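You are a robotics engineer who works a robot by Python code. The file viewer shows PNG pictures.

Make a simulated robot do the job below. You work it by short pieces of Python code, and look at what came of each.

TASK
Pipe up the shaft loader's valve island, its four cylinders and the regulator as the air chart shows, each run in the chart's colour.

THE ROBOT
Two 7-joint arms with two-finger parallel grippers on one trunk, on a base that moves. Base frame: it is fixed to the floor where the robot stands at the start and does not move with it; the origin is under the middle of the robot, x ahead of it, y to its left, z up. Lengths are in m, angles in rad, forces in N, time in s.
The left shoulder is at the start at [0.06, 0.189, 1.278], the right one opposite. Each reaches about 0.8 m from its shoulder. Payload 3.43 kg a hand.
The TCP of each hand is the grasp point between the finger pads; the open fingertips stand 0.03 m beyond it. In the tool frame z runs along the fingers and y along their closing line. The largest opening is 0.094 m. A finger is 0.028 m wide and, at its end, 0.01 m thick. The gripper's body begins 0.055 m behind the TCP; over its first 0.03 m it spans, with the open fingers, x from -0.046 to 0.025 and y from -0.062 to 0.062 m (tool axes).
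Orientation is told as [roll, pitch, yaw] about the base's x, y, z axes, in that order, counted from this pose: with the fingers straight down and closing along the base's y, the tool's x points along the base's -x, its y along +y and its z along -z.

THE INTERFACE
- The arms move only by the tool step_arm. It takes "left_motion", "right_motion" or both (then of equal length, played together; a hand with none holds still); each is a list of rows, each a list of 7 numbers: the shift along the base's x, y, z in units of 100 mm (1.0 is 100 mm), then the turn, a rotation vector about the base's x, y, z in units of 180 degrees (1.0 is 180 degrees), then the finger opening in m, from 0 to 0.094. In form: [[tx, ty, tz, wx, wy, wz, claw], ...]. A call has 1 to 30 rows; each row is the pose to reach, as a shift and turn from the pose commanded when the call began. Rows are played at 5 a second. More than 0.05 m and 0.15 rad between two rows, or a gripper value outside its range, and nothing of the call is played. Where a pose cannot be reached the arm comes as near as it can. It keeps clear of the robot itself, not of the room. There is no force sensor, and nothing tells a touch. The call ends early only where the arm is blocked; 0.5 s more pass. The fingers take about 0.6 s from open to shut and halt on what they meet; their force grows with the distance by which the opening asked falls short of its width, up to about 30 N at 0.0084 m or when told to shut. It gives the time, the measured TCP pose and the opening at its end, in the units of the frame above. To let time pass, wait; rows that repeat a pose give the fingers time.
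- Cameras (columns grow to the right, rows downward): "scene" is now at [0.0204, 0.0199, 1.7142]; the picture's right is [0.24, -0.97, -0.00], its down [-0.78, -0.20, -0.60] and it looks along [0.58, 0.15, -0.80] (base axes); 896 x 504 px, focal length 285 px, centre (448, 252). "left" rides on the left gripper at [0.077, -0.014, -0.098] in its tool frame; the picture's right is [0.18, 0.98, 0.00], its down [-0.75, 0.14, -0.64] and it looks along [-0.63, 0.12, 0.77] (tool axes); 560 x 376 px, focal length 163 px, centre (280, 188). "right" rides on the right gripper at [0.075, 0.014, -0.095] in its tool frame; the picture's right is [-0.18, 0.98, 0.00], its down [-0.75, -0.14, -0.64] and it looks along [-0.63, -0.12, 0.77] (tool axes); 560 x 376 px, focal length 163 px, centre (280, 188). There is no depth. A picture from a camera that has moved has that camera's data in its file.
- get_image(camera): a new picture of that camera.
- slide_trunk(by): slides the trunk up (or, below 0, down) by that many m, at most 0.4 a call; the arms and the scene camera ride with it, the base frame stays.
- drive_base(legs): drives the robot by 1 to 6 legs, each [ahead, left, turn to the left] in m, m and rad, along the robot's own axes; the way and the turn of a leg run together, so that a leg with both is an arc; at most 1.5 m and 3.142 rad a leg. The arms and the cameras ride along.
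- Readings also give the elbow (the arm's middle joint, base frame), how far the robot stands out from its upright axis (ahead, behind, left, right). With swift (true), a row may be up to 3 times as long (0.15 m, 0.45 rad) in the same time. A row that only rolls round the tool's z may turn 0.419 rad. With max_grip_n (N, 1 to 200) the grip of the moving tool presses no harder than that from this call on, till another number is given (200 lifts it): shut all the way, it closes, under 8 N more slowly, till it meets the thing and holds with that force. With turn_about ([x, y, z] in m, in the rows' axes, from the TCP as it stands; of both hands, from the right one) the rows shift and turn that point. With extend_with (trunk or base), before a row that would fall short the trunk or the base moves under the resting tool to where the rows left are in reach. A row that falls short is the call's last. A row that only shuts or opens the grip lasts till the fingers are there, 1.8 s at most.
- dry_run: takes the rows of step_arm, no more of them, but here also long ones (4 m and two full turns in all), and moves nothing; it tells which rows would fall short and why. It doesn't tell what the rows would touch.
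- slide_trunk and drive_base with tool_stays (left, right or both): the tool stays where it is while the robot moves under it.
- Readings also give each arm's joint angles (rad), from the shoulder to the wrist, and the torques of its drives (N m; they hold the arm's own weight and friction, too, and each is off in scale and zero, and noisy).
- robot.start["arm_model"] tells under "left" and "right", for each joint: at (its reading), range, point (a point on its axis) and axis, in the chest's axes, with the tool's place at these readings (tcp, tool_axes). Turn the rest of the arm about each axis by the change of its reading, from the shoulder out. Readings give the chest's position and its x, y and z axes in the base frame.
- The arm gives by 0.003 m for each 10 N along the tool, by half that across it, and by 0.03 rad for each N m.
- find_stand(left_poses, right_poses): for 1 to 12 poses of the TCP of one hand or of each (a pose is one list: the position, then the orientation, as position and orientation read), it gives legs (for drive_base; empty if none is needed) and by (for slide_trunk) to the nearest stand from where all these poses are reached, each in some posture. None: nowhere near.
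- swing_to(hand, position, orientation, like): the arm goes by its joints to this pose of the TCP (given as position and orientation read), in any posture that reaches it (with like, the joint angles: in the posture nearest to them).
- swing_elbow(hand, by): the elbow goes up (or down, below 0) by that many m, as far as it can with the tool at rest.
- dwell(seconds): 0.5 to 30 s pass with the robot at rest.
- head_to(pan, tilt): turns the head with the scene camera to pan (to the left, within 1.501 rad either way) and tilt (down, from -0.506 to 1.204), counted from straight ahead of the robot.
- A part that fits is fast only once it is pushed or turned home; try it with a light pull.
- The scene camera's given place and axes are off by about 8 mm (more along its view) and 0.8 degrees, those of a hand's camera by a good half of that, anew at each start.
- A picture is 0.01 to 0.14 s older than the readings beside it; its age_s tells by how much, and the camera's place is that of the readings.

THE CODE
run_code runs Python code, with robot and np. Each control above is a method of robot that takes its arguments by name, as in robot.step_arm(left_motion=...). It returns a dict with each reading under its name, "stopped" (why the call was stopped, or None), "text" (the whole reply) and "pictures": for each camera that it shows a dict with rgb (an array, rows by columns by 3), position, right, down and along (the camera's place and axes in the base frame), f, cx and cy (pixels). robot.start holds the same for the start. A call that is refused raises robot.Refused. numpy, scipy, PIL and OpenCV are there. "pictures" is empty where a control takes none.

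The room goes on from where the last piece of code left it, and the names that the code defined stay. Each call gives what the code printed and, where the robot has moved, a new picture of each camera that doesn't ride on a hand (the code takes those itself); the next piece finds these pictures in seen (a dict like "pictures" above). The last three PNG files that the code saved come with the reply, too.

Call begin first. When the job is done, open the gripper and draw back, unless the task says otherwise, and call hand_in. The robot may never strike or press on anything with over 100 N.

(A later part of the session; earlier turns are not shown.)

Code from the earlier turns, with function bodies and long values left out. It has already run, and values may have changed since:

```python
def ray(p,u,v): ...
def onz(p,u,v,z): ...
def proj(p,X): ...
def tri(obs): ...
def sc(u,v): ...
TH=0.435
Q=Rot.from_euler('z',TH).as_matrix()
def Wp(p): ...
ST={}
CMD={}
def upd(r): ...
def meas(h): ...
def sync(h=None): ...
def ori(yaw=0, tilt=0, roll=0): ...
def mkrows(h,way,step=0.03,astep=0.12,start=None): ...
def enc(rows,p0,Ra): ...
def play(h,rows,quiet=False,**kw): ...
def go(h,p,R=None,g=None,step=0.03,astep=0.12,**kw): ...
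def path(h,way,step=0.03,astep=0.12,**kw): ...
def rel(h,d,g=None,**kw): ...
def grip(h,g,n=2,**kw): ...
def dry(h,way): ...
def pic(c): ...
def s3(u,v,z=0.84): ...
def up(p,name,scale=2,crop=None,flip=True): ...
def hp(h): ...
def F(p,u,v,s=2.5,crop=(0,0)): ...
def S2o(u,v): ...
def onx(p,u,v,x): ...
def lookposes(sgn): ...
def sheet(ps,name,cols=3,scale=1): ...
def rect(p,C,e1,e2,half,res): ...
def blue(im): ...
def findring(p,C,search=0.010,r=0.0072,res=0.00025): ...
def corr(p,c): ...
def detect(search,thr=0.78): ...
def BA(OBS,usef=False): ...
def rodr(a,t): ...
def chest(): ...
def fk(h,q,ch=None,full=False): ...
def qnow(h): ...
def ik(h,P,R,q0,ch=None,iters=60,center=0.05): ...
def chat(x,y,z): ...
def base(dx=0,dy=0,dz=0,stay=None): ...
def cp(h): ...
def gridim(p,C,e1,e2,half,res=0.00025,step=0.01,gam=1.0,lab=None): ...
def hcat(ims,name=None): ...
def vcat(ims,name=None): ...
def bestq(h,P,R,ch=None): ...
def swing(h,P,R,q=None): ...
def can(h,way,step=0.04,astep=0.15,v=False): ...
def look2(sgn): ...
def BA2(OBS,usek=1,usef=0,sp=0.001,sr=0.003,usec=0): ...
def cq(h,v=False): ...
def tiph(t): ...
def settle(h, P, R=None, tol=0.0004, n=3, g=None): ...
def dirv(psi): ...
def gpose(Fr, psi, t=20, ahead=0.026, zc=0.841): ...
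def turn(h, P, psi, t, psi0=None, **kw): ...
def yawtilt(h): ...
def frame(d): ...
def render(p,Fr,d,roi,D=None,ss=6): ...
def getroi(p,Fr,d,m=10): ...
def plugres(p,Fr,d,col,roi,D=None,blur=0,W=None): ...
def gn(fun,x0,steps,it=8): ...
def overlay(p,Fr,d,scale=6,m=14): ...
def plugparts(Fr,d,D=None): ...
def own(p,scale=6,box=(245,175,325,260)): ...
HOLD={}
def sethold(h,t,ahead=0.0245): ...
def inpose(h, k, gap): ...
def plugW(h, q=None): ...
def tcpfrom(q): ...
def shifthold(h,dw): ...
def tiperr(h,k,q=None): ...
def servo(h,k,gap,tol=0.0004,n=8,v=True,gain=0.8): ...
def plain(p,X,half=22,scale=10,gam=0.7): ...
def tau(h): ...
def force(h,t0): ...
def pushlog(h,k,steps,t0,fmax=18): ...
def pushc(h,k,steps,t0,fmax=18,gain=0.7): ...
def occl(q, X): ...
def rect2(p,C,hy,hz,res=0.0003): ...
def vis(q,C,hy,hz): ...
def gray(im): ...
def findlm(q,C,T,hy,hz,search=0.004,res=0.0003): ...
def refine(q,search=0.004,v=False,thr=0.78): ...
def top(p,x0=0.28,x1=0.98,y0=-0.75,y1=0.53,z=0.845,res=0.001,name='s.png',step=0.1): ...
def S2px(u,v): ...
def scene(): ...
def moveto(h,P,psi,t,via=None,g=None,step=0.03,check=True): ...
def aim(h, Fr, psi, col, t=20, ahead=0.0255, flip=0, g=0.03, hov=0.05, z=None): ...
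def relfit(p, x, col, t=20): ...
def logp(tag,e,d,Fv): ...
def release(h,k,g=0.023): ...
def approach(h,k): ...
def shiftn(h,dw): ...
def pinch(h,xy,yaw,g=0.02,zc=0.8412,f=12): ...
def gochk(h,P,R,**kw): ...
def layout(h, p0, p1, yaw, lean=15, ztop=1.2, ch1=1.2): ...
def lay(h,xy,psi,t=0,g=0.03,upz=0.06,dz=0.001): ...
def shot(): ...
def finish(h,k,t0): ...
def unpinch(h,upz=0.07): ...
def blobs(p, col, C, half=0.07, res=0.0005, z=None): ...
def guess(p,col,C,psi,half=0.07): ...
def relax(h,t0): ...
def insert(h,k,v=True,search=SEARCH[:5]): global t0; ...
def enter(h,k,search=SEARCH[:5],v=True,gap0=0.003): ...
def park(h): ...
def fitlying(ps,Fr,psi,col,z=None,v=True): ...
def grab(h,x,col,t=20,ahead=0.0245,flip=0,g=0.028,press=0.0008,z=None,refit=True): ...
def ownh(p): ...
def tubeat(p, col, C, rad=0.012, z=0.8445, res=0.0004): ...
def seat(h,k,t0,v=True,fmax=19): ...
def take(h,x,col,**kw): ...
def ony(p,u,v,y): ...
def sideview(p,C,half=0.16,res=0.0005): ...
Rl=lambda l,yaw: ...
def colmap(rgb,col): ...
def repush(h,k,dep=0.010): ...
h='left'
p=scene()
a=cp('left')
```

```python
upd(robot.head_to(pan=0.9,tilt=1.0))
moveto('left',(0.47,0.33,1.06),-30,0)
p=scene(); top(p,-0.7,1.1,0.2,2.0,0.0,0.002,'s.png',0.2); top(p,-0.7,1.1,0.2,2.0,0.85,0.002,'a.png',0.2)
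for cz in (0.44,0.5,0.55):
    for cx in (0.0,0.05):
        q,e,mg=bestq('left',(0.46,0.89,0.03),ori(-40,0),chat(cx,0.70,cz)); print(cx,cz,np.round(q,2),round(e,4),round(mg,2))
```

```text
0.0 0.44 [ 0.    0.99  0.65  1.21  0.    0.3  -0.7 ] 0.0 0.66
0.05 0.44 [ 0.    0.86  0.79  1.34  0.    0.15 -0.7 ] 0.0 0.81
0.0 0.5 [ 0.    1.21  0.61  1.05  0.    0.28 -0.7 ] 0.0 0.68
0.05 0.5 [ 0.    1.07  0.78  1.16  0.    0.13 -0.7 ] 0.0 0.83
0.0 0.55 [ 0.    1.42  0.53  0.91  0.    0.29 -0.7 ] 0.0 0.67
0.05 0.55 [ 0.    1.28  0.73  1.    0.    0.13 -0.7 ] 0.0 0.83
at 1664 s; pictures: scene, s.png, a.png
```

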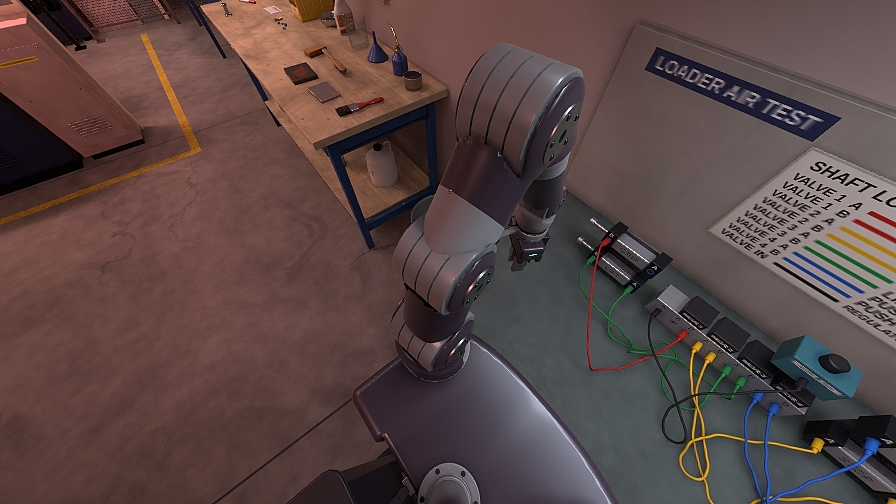

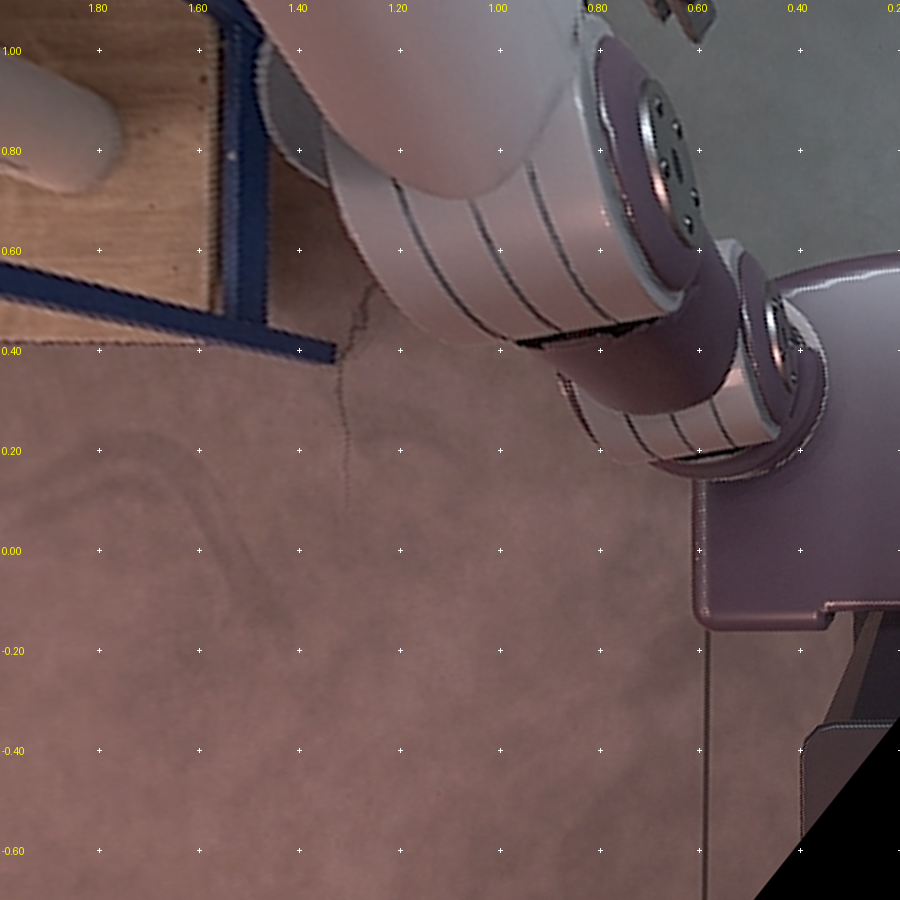

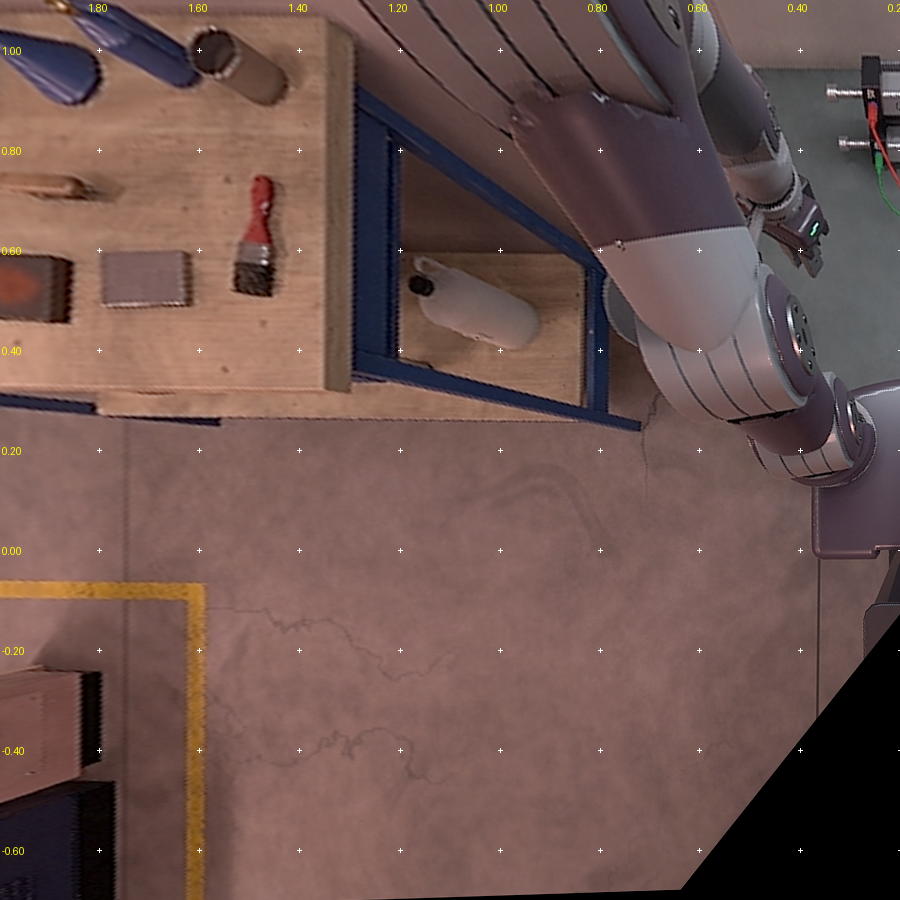

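```python
upd(robot.head_to(pan=0,tilt=1.2))
c=chest()[0]
moveto('right',(c[0]+0.12,c[1]-0.50,1.08),-30,0)
moveto('left',(c[0]+0.36,c[1]+0.21,1.06),-30,0)
base(-0.22,0)
base(0,0.59)
print(ST['stands out'], meas('left')[0], meas('right')[0])
a=cp('left'); top(a,-0.1,1.0,0.2,1.4,0.003,0.0013,'s.png',0.1)
b=cp('right'); up(b,'a.png',2)
```

```text
chest [-0.0764  0.0888  1.2001]
chest [-0.0756  0.6929  1.2006]
[0.411, 0.251, 0.265, 0.555] [0.2916 0.8938 1.0606] [0.0303 0.1893 1.0803]
at 1673 s; pictures: scene, s.png, a.png
```

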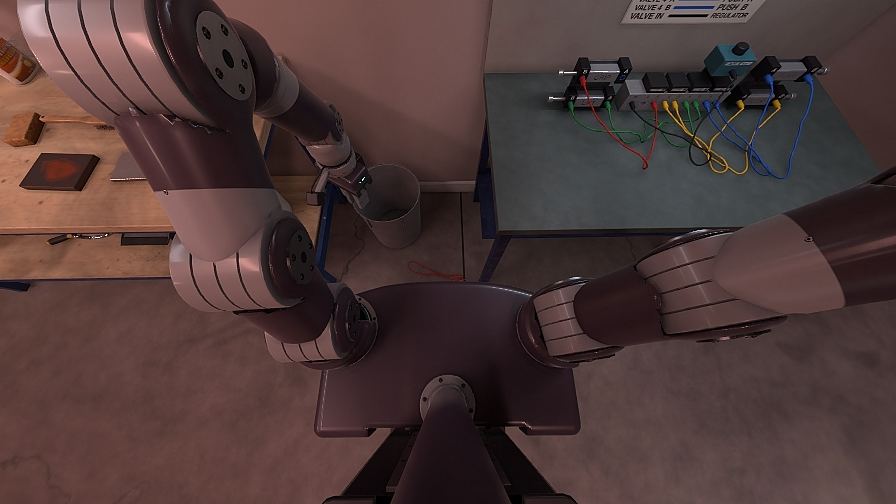

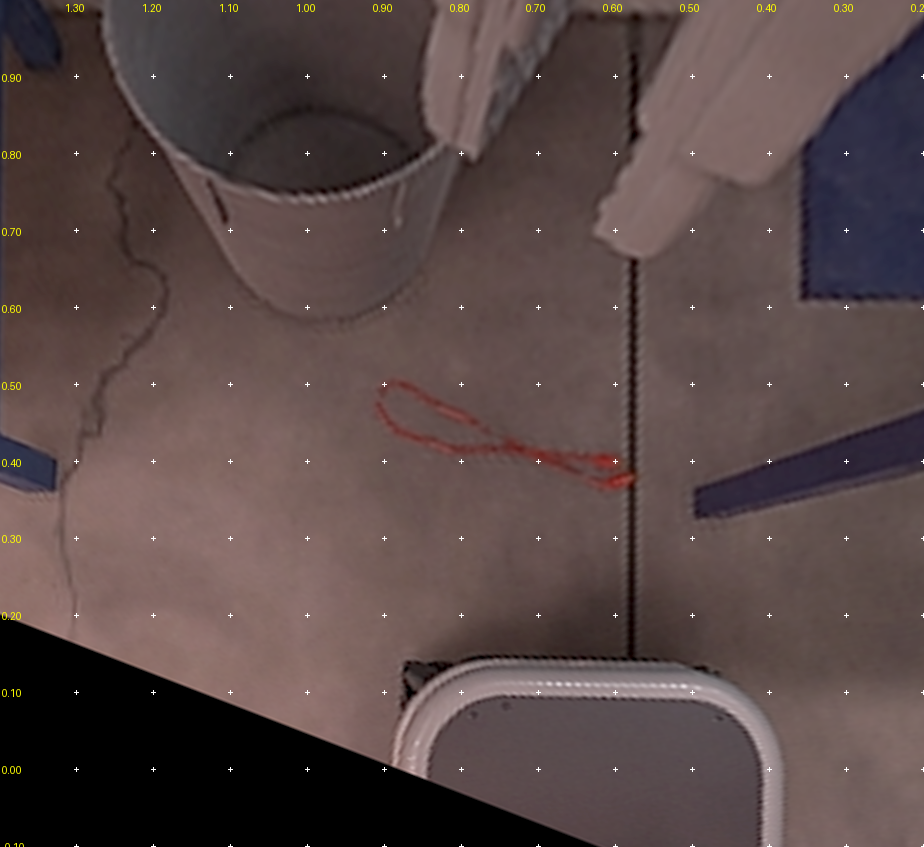

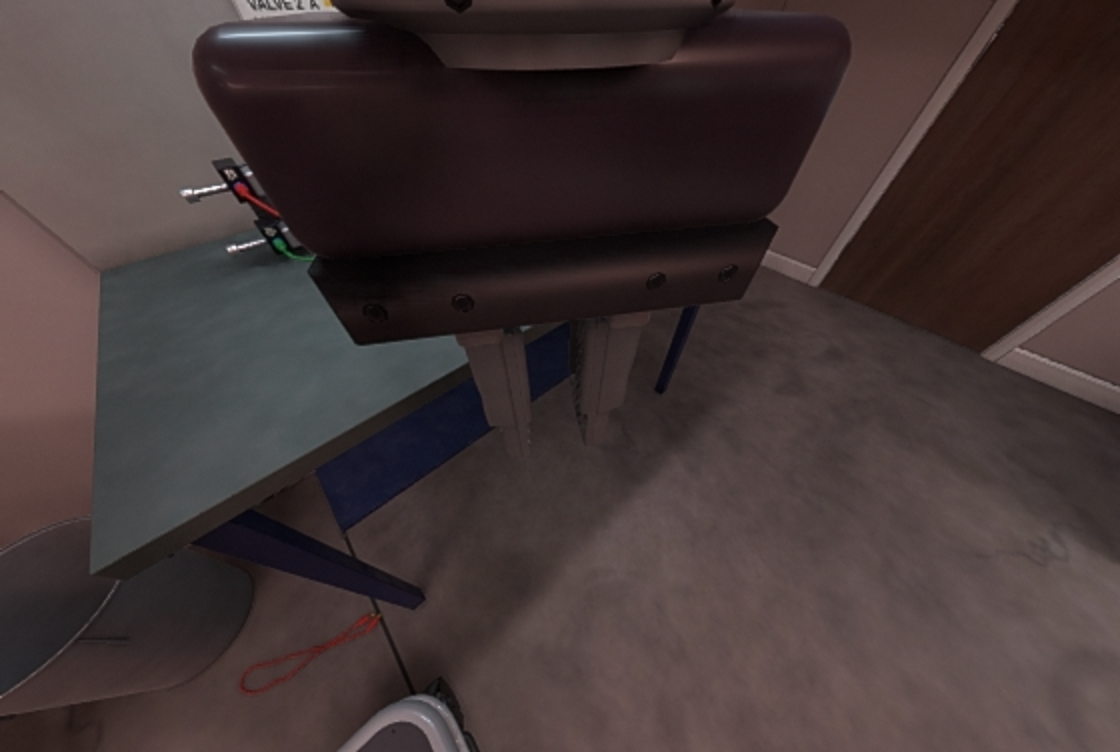

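```python
base(0.08,0.01)
moveto('left',(0.38,0.90,1.04),0,0,g=0.022)
print(ST['stands out'],Q.T@np.array(ST['right_elbow']),meas('right')[0])
base(dz=-0.38)
base(dz=-0.34)
print(meas('left')[0],meas('right')[0],ST['trunk travel left (down, up)'])
moveto('left',(0.45,0.90,0.17),0,0,step=0.02)
a=cp('left'); top(a,0.33,0.62,0.68,1.02,0.0028,0.0004,'s.png',0.02); up(a,'a.png',2); print(qnow('left'),meas('left')[0])
```

```text
chest [0.0024 0.6998 1.2012]
[0.42, 0.26, 0.262, 0.558] [0.0808 0.3708 1.4903] [0.1091 0.1945 1.0802]
chest [0.0027 0.7003 0.8217]
chest [0.0024 0.7001 0.4828]
[0.3792 0.9006 0.32  ] [0.1067 0.1945 0.3589] [-0.053, 0.937]
[ 0.056  0.836  0.312  1.707  0.014  0.283 -0.049] [0.4532 0.9017 0.1673]
at 1689 s; pictures: scene, s.png, a.png
```

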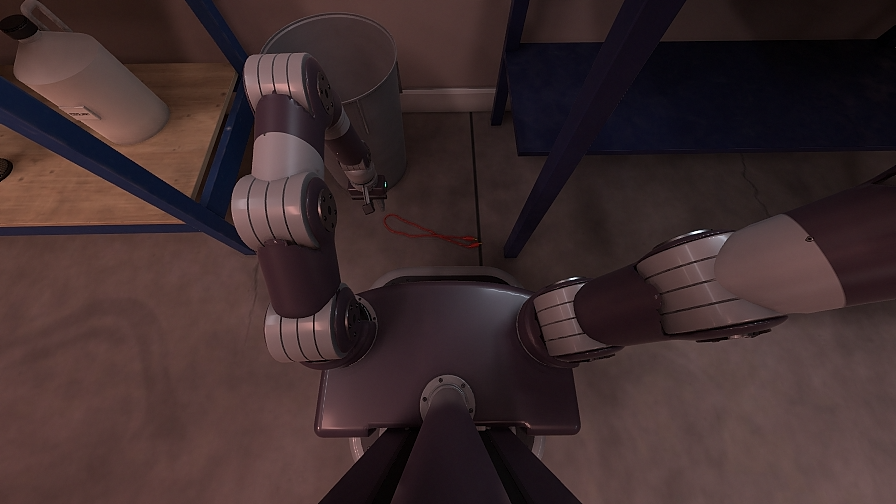

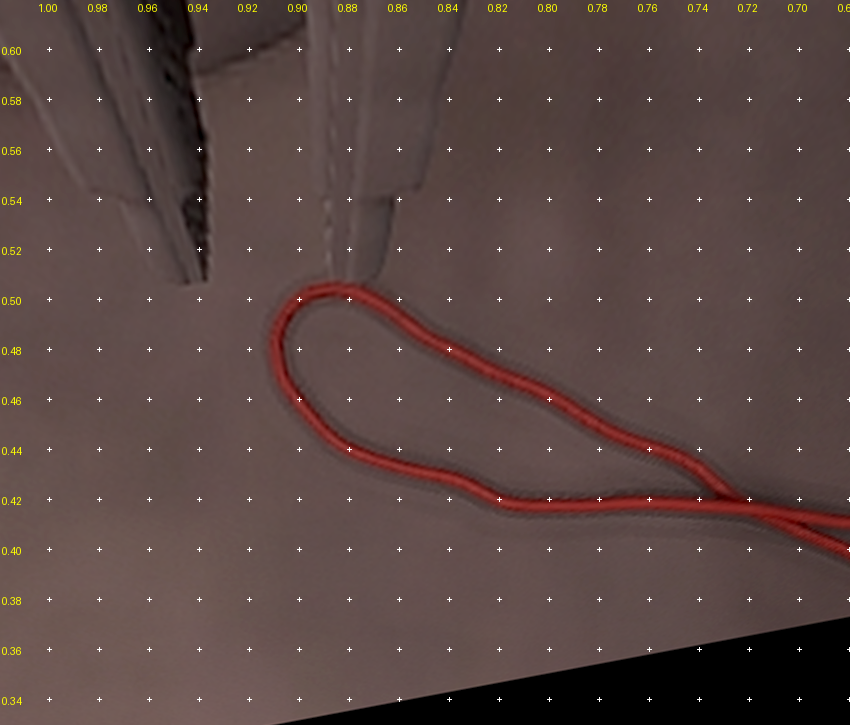

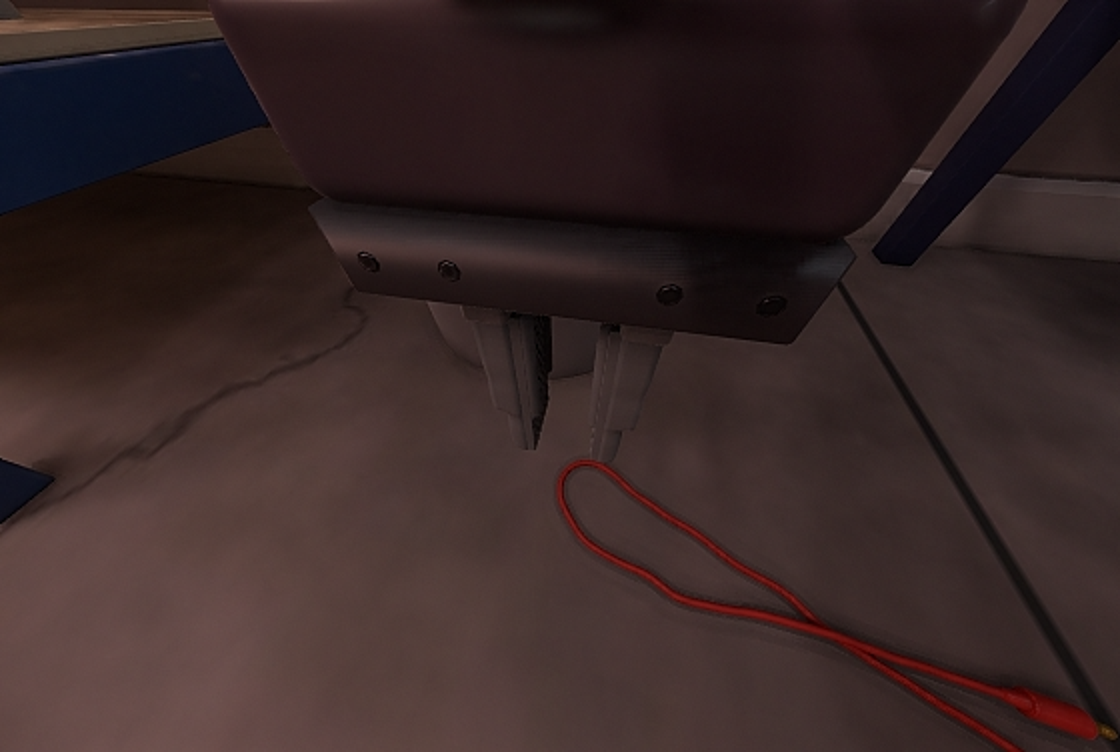

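```python
h='left'
moveto(h,(0.465,0.904,0.07),25,0,step=0.015)
a=cp(h); c,ang=tubeat(a,'red',np.array([0.466,0.904]),z=0.0028); print(tcpfrom(a)[0],meas(h)[0])
d=c-tcpfrom(a)[0][:2]; rel(h,(d[0]*0.8,d[1]*0.8,-0.028),step=0.008,quiet=True)
t0=tau(h); HOLD.pop(h,None)
for i in range(14):
    rel(h,(0,0,-0.0015),quiet=True,step=0.004); Fv=force(h,t0); m=meas(h)[0]
    print(round(CMD[h][0][2]*1000,1),round(m[2]*1000,1),np.round(Fv,1))
    if Fv[2]<-4 or m[2]<0.027: break
a=cp(h); hcat([own(a)],'t.png')
```

```text
tube at [0.4654 0.9053] 29 thick [2.1 6.8]
[0.4668 0.9035 0.0692] [0.4676 0.9027 0.0687]
40.5 39.3 [-0.4 -0.6  1.1]
39.0 39.4 [-0.3 -0.7  1.2]
37.5 36.8 [-0.1 -0.9  0.5]
36.0 35.9 [-0.2 -0.6  0.8]
34.5 35.1 [-0.1 -1.2  0.9]
33.0 32.5 [-0.1 -1.3  1.2]
31.5 29.9 [-0.3 -0.9  1.2]
30.0 29.8 [ 0.6 -1.  -1.7]
28.5 29.8 [ 0.3  3.7 -2.7]
27.0 29.7 [ 3.5  3.6 -8.8]
at 1697 s; pictures: scene, t.png
```

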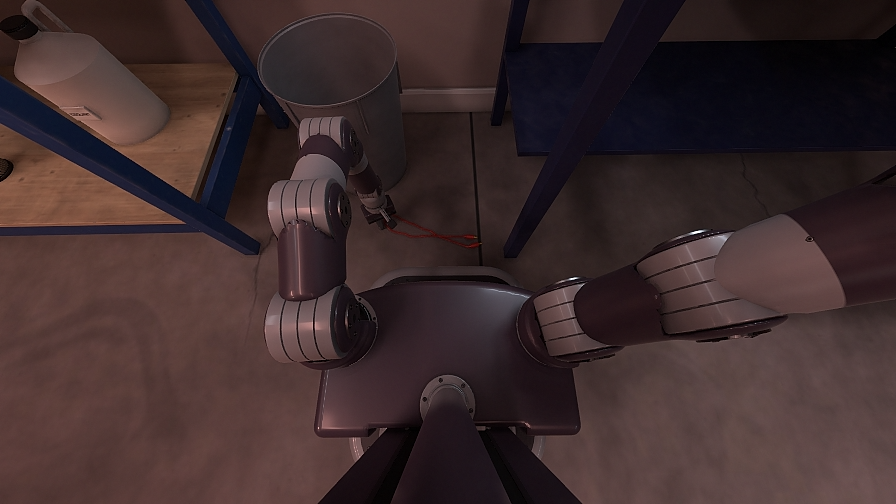

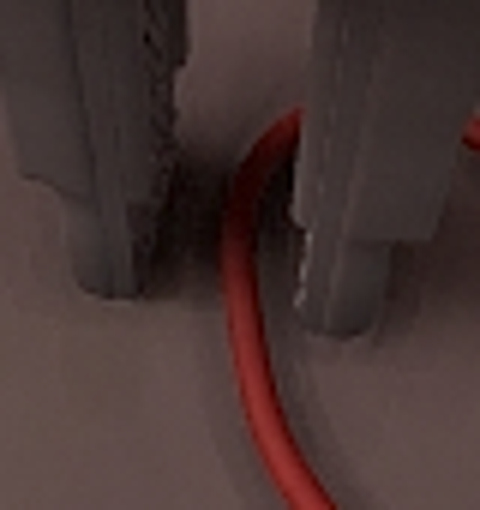

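```python
h='left'
rel(h,(0,0,0.0035),quiet=True,step=0.004); print(meas(h)[0])
grip(h,0.0,4,quiet=True,max_grip_n=14); print('gap',ST['left_finger_gap']); a=cp(h)
rel(h,(-0.005,-0.005,0.04),step=0.01,quiet=True)
moveto(h,(0.42,0.82,0.22),10,0,step=0.015)
b=cp(h); hcat([own(a),own(b)],'t.png'); print('gap',ST['left_finger_gap'])
moveto(h,(0.41,0.78,0.34),0,0,step=0.015)
base(dz=0.2)
robot.dwell(seconds=1); up(cp(h),'a.png',2); print('gap',ST['left_finger_gap'])
```

```text
[0.4642 0.9052 0.0305]
gap 0.0044
gap 0.0044
chest [0.0017 0.7006 0.6788]
gap 0.0044
at 1710 s; pictures: scene, t.png, a.png
```

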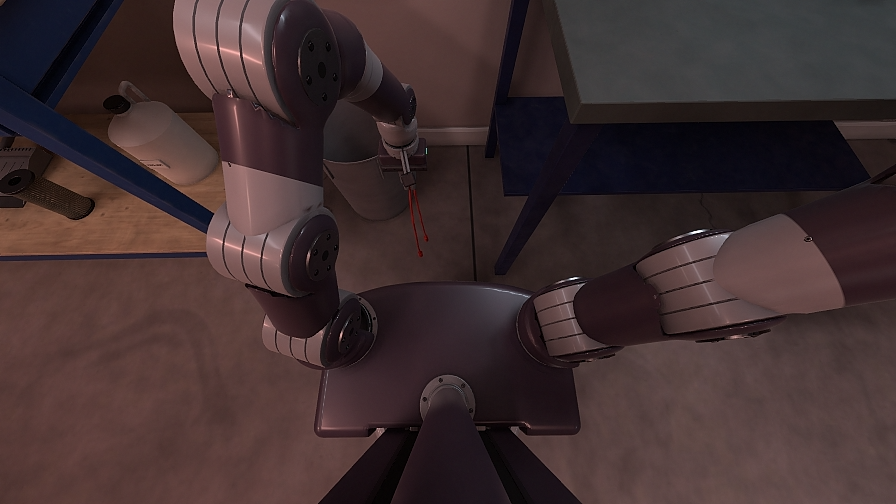

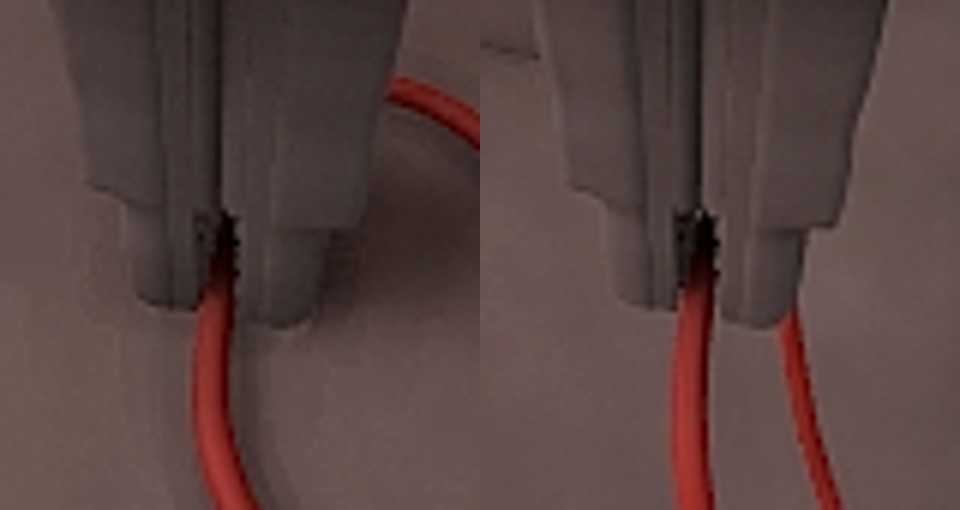

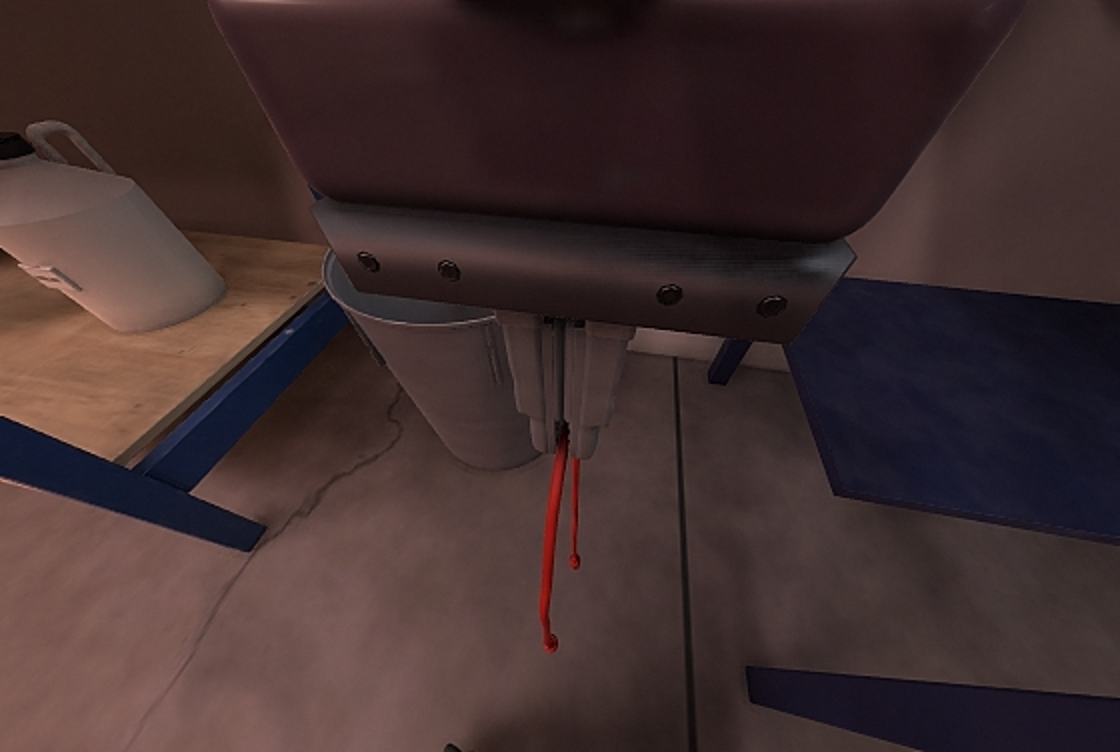

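```python
h='left'
base(dz=0.36); base(dz=0.36)
upd(robot.head_to(pan=0,tilt=1.1))
gochk(h,np.array([0.47,0.86,1.35]),Rl(12,-45),step=0.012)
gochk(h,np.array([0.49,0.89,1.36]),Rl(15,-90),step=0.012)
base(0,-0.30); base(0,-0.30)
base(0.13,0)
robot.dwell(seconds=2)
print(meas(h)[0],meas('right')[0],ST['left_finger_gap'])
a=cp(h); up(a,'a.png',2)
```

```text
chest [0.0023 0.6993 1.0372]
chest [0.0029 0.6996 1.3978]
chest [-0.002   0.407   1.3983]
chest [-0.0102  0.1036  1.398 ]
chest [0.1233 0.1015 1.3988]
[0.6117 0.2925 1.3603] [ 0.2252 -0.4043  1.2786] 0.0044
at 1739 s; pictures: scene, a.png
```

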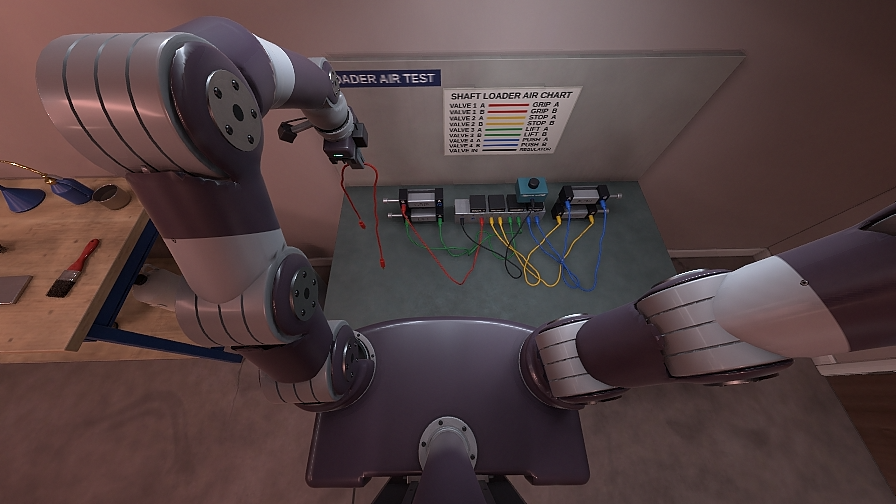

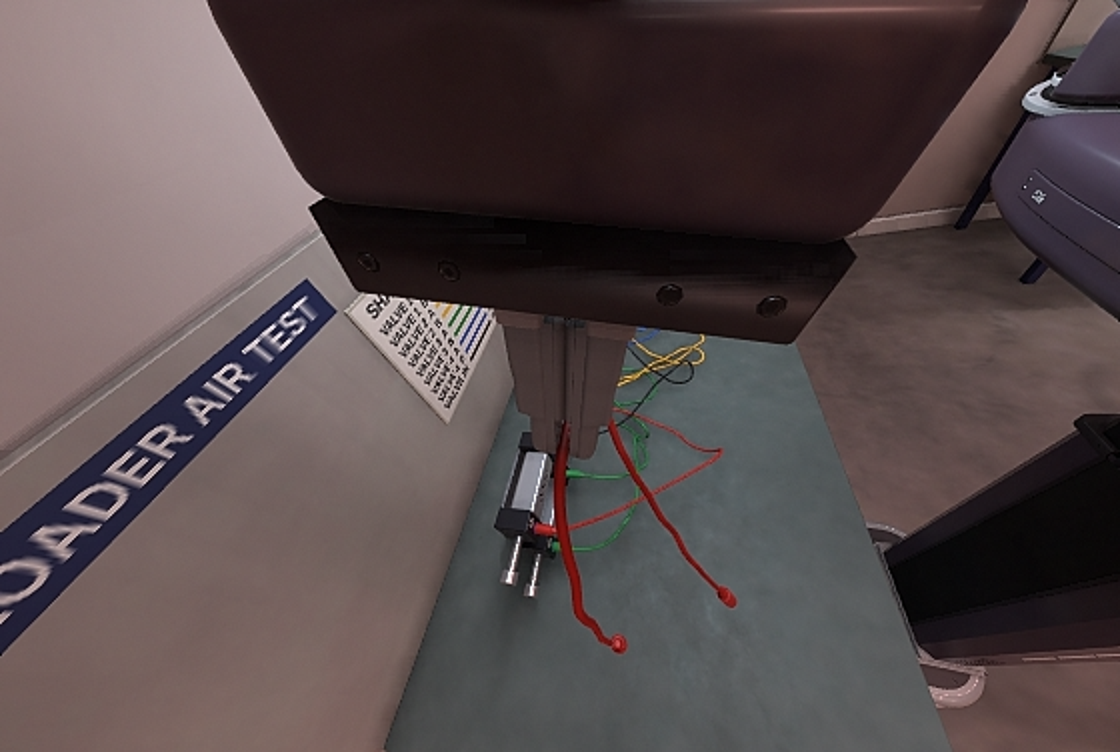

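```python
h='left'
gochk(h,np.array([0.66,0.33,1.30]),Rl(12,-90),step=0.006)
robot.dwell(seconds=10)
ims=[]
for i in range(4):
    a=cp(h); ims.append(up(a,'a.png',2,(230,180,420,376)))
    import time; time.sleep(0.15)
hcat(ims,'a.png'); print(ST['robot x, y, heading'][2]-TH)
```

```text
-0.02300000000000002
at 1757 s; pictures: scene, a.png
```

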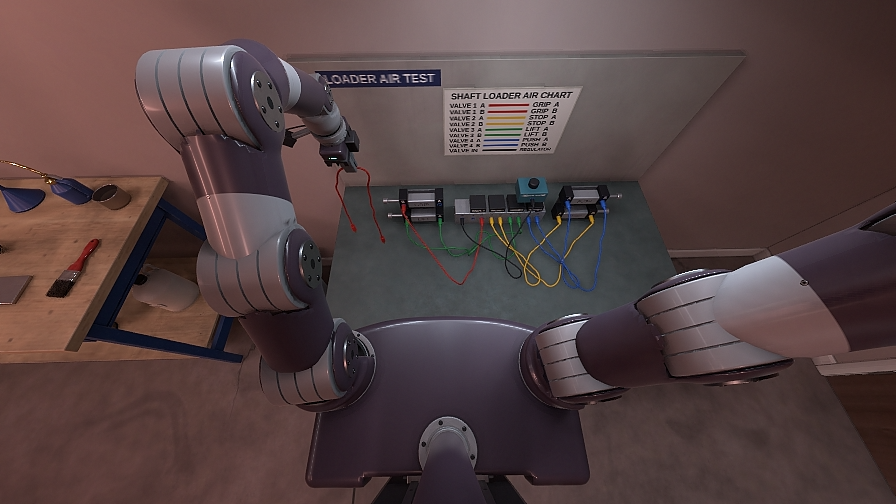

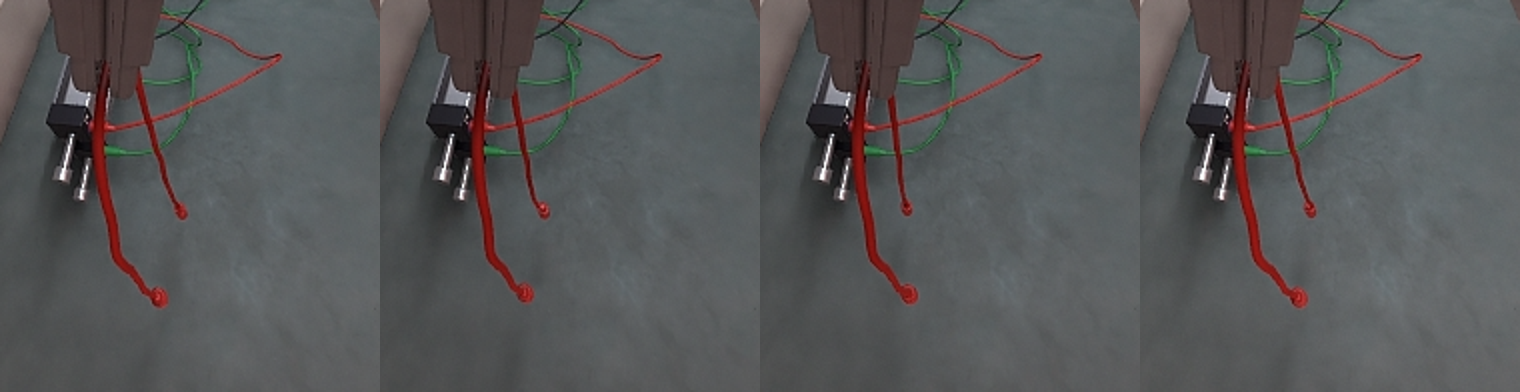

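```python
h='left'
robot.dwell(seconds=6)
layout(h,(0.67,0.33),(0.385,0.32),-90,lean=12,ztop=1.235)
a=cp(h); up(a,'a.png',2); print(ST['left_finger_gap'])
p=scene(); top(p,0.25,1.0,-0.2,0.6,0.848,0.0008,'s.png')
```

```text
laid [0.385  0.3191 0.8725] [0.1236 0.1026 1.2007]
0.0044
at 1783 s; pictures: scene, a.png, s.png
```

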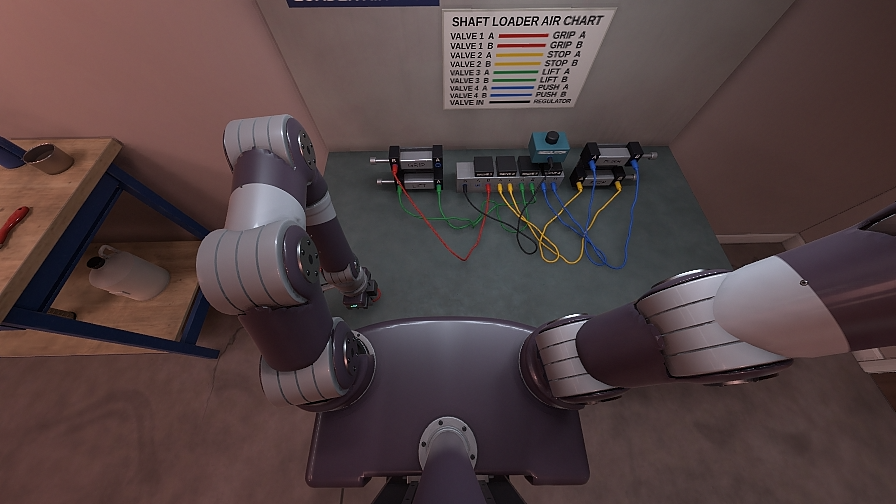

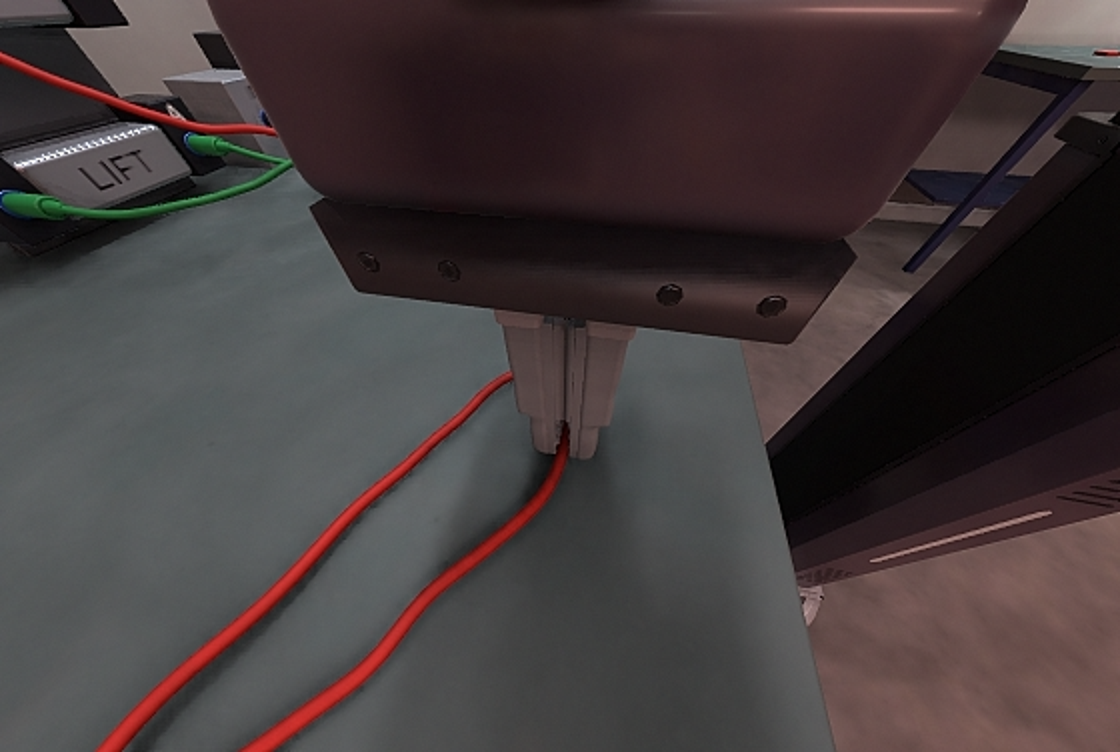

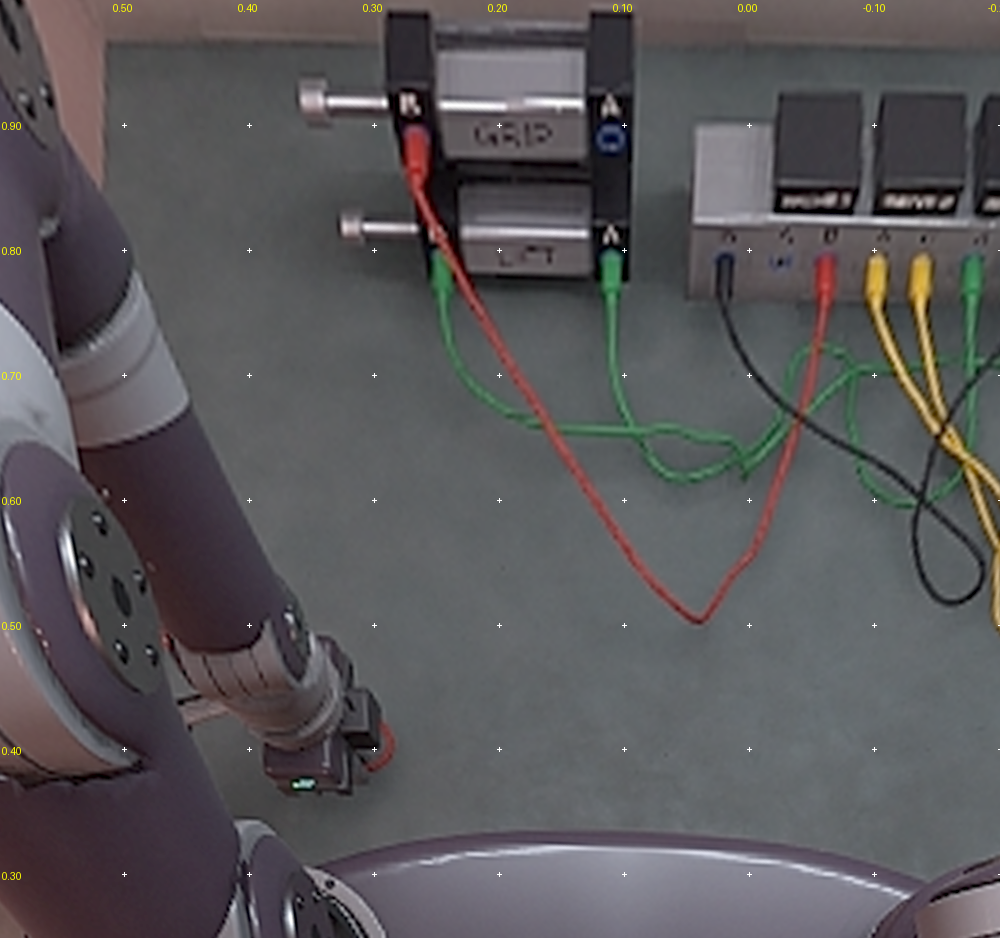

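```python
h='left'
moveto(h,(0.395,0.30,0.885),-90,0,step=0.008)
moveto(h,(0.41,0.16,0.885),-100,0,step=0.008)
p=scene(); top(p,0.25,1.0,-0.2,0.6,0.848,0.0008,'s.png'); print(qnow(h))
```

```text
[-0.504  0.557  0.627  2.035 -0.017 -0.077 -1.199]
at 1790 s; pictures: scene, s.png
```

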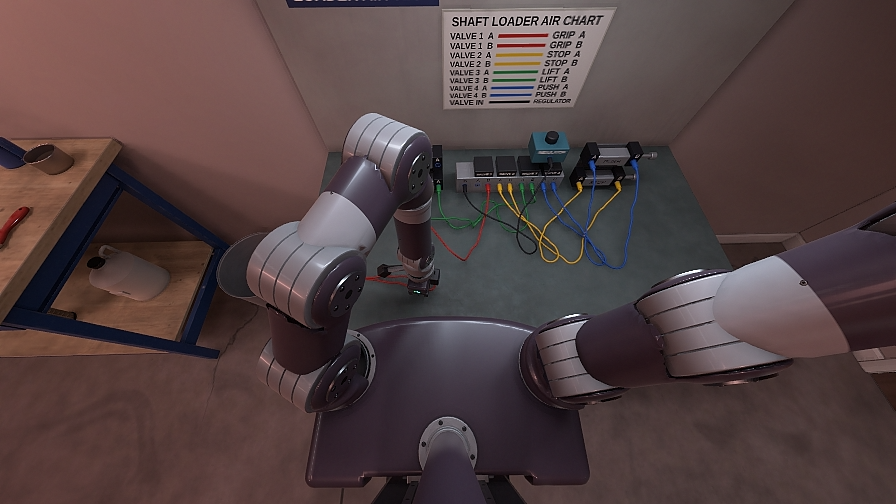

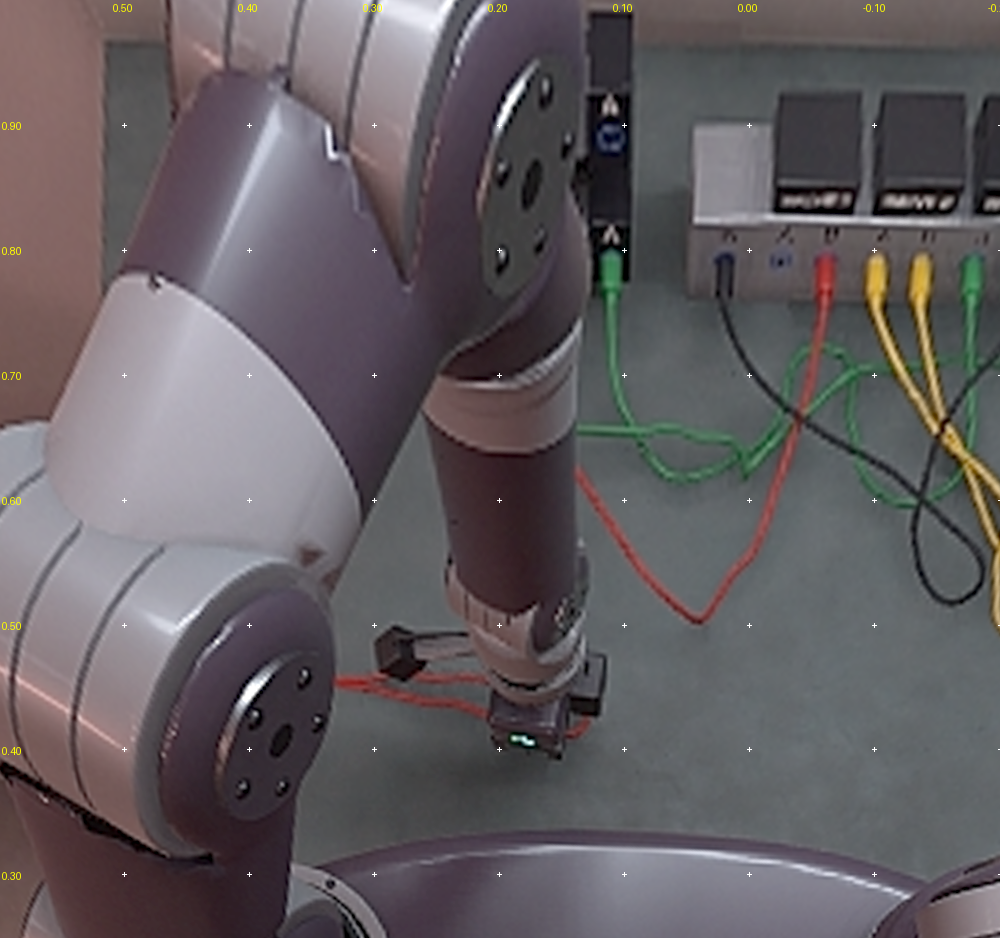

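```python
h='left'
base(0.004,-0.18)
print(meas(h)[0])
upd(robot.head_to(pan=0.3,tilt=1.1))
p=scene(); top(p,0.25,1.0,-0.2,0.6,0.848,0.0008,'s.png')
c=chest()[0]
moveto('right',(0.40,-0.42,1.08),0,0)
moveto('right',(0.52,-0.22,1.10),60,0)
b=cp('right'); top(b,0.25,0.8,-0.2,0.6,0.848,0.0008,'a.png')
```

```text
chest [ 0.1218 -0.0753  1.2002]
[ 0.4096 -0.0177  0.8849]
at 1799 s; pictures: scene, s.png, a.png
```

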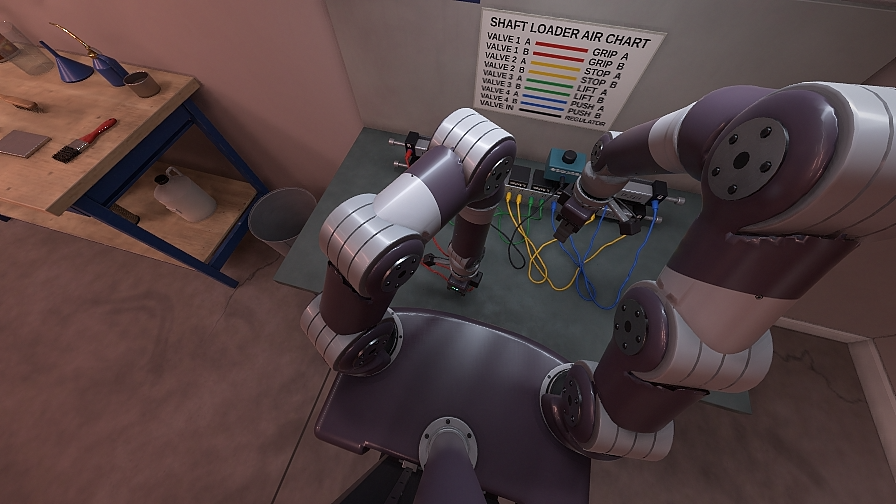

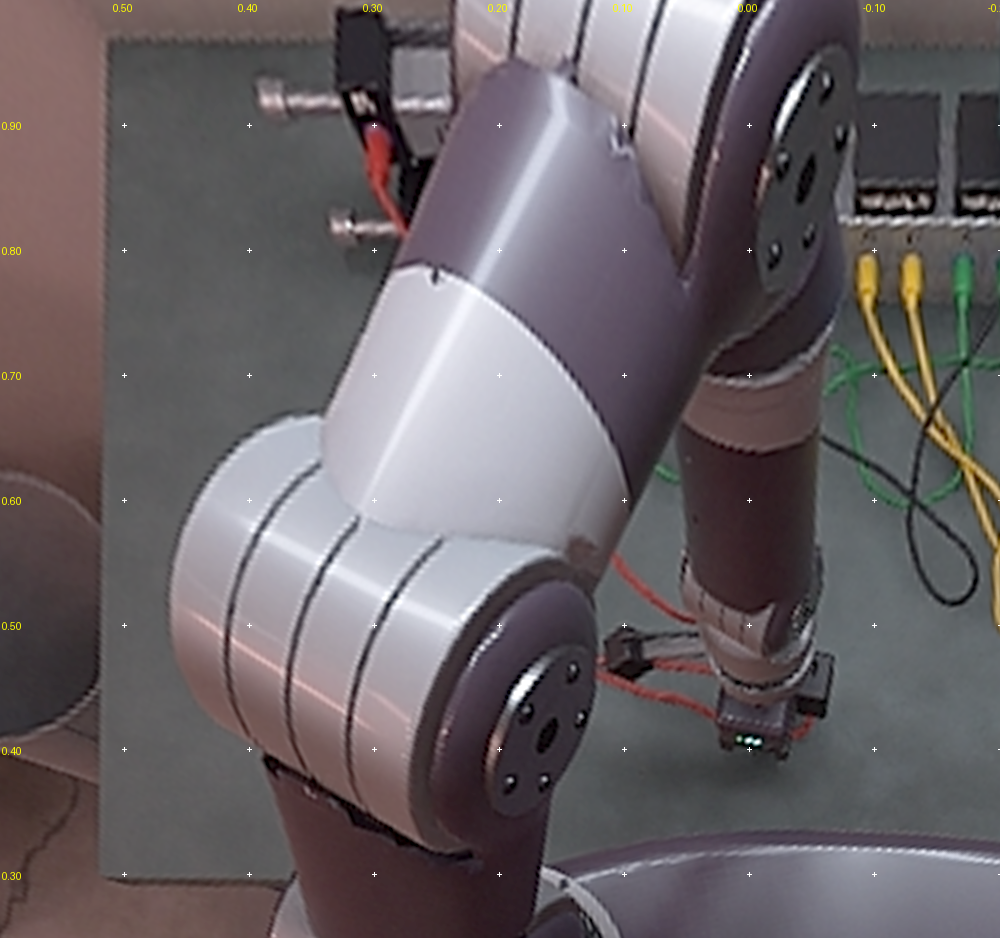

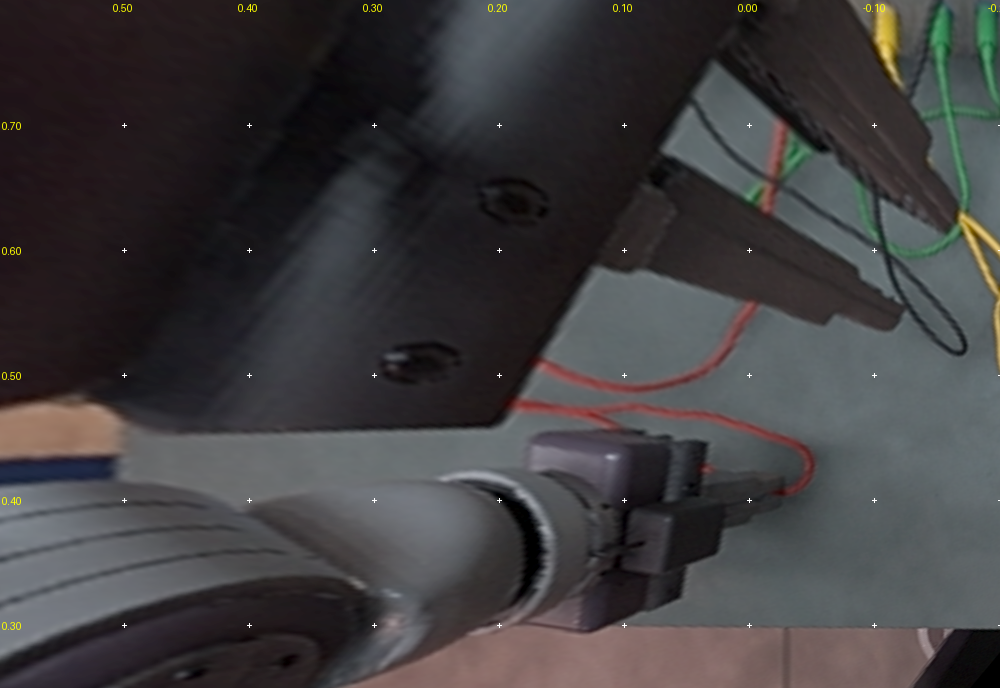

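```python
moveto('right',(0.36,-0.56,1.08),0,0)
h='left'
unpinch(h,0.06)
a=cp(h); hcat([own(a)],'t.png')
moveto(h,(0.43,0.02,1.0),-90,0)
moveto(h,(0.47,0.26,1.02),0,0)
upd(robot.head_to(pan=0,tilt=1.1))
a=cp(h); top(a,0.33,0.70,-0.05,0.45,0.846,0.0005,'s.png',0.05); print(qnow(h))
```

```text
[ 0.496  0.3    0.358  2.049 -0.002  0.44  -0.473]
at 1813 s; pictures: scene, t.png, s.png
```

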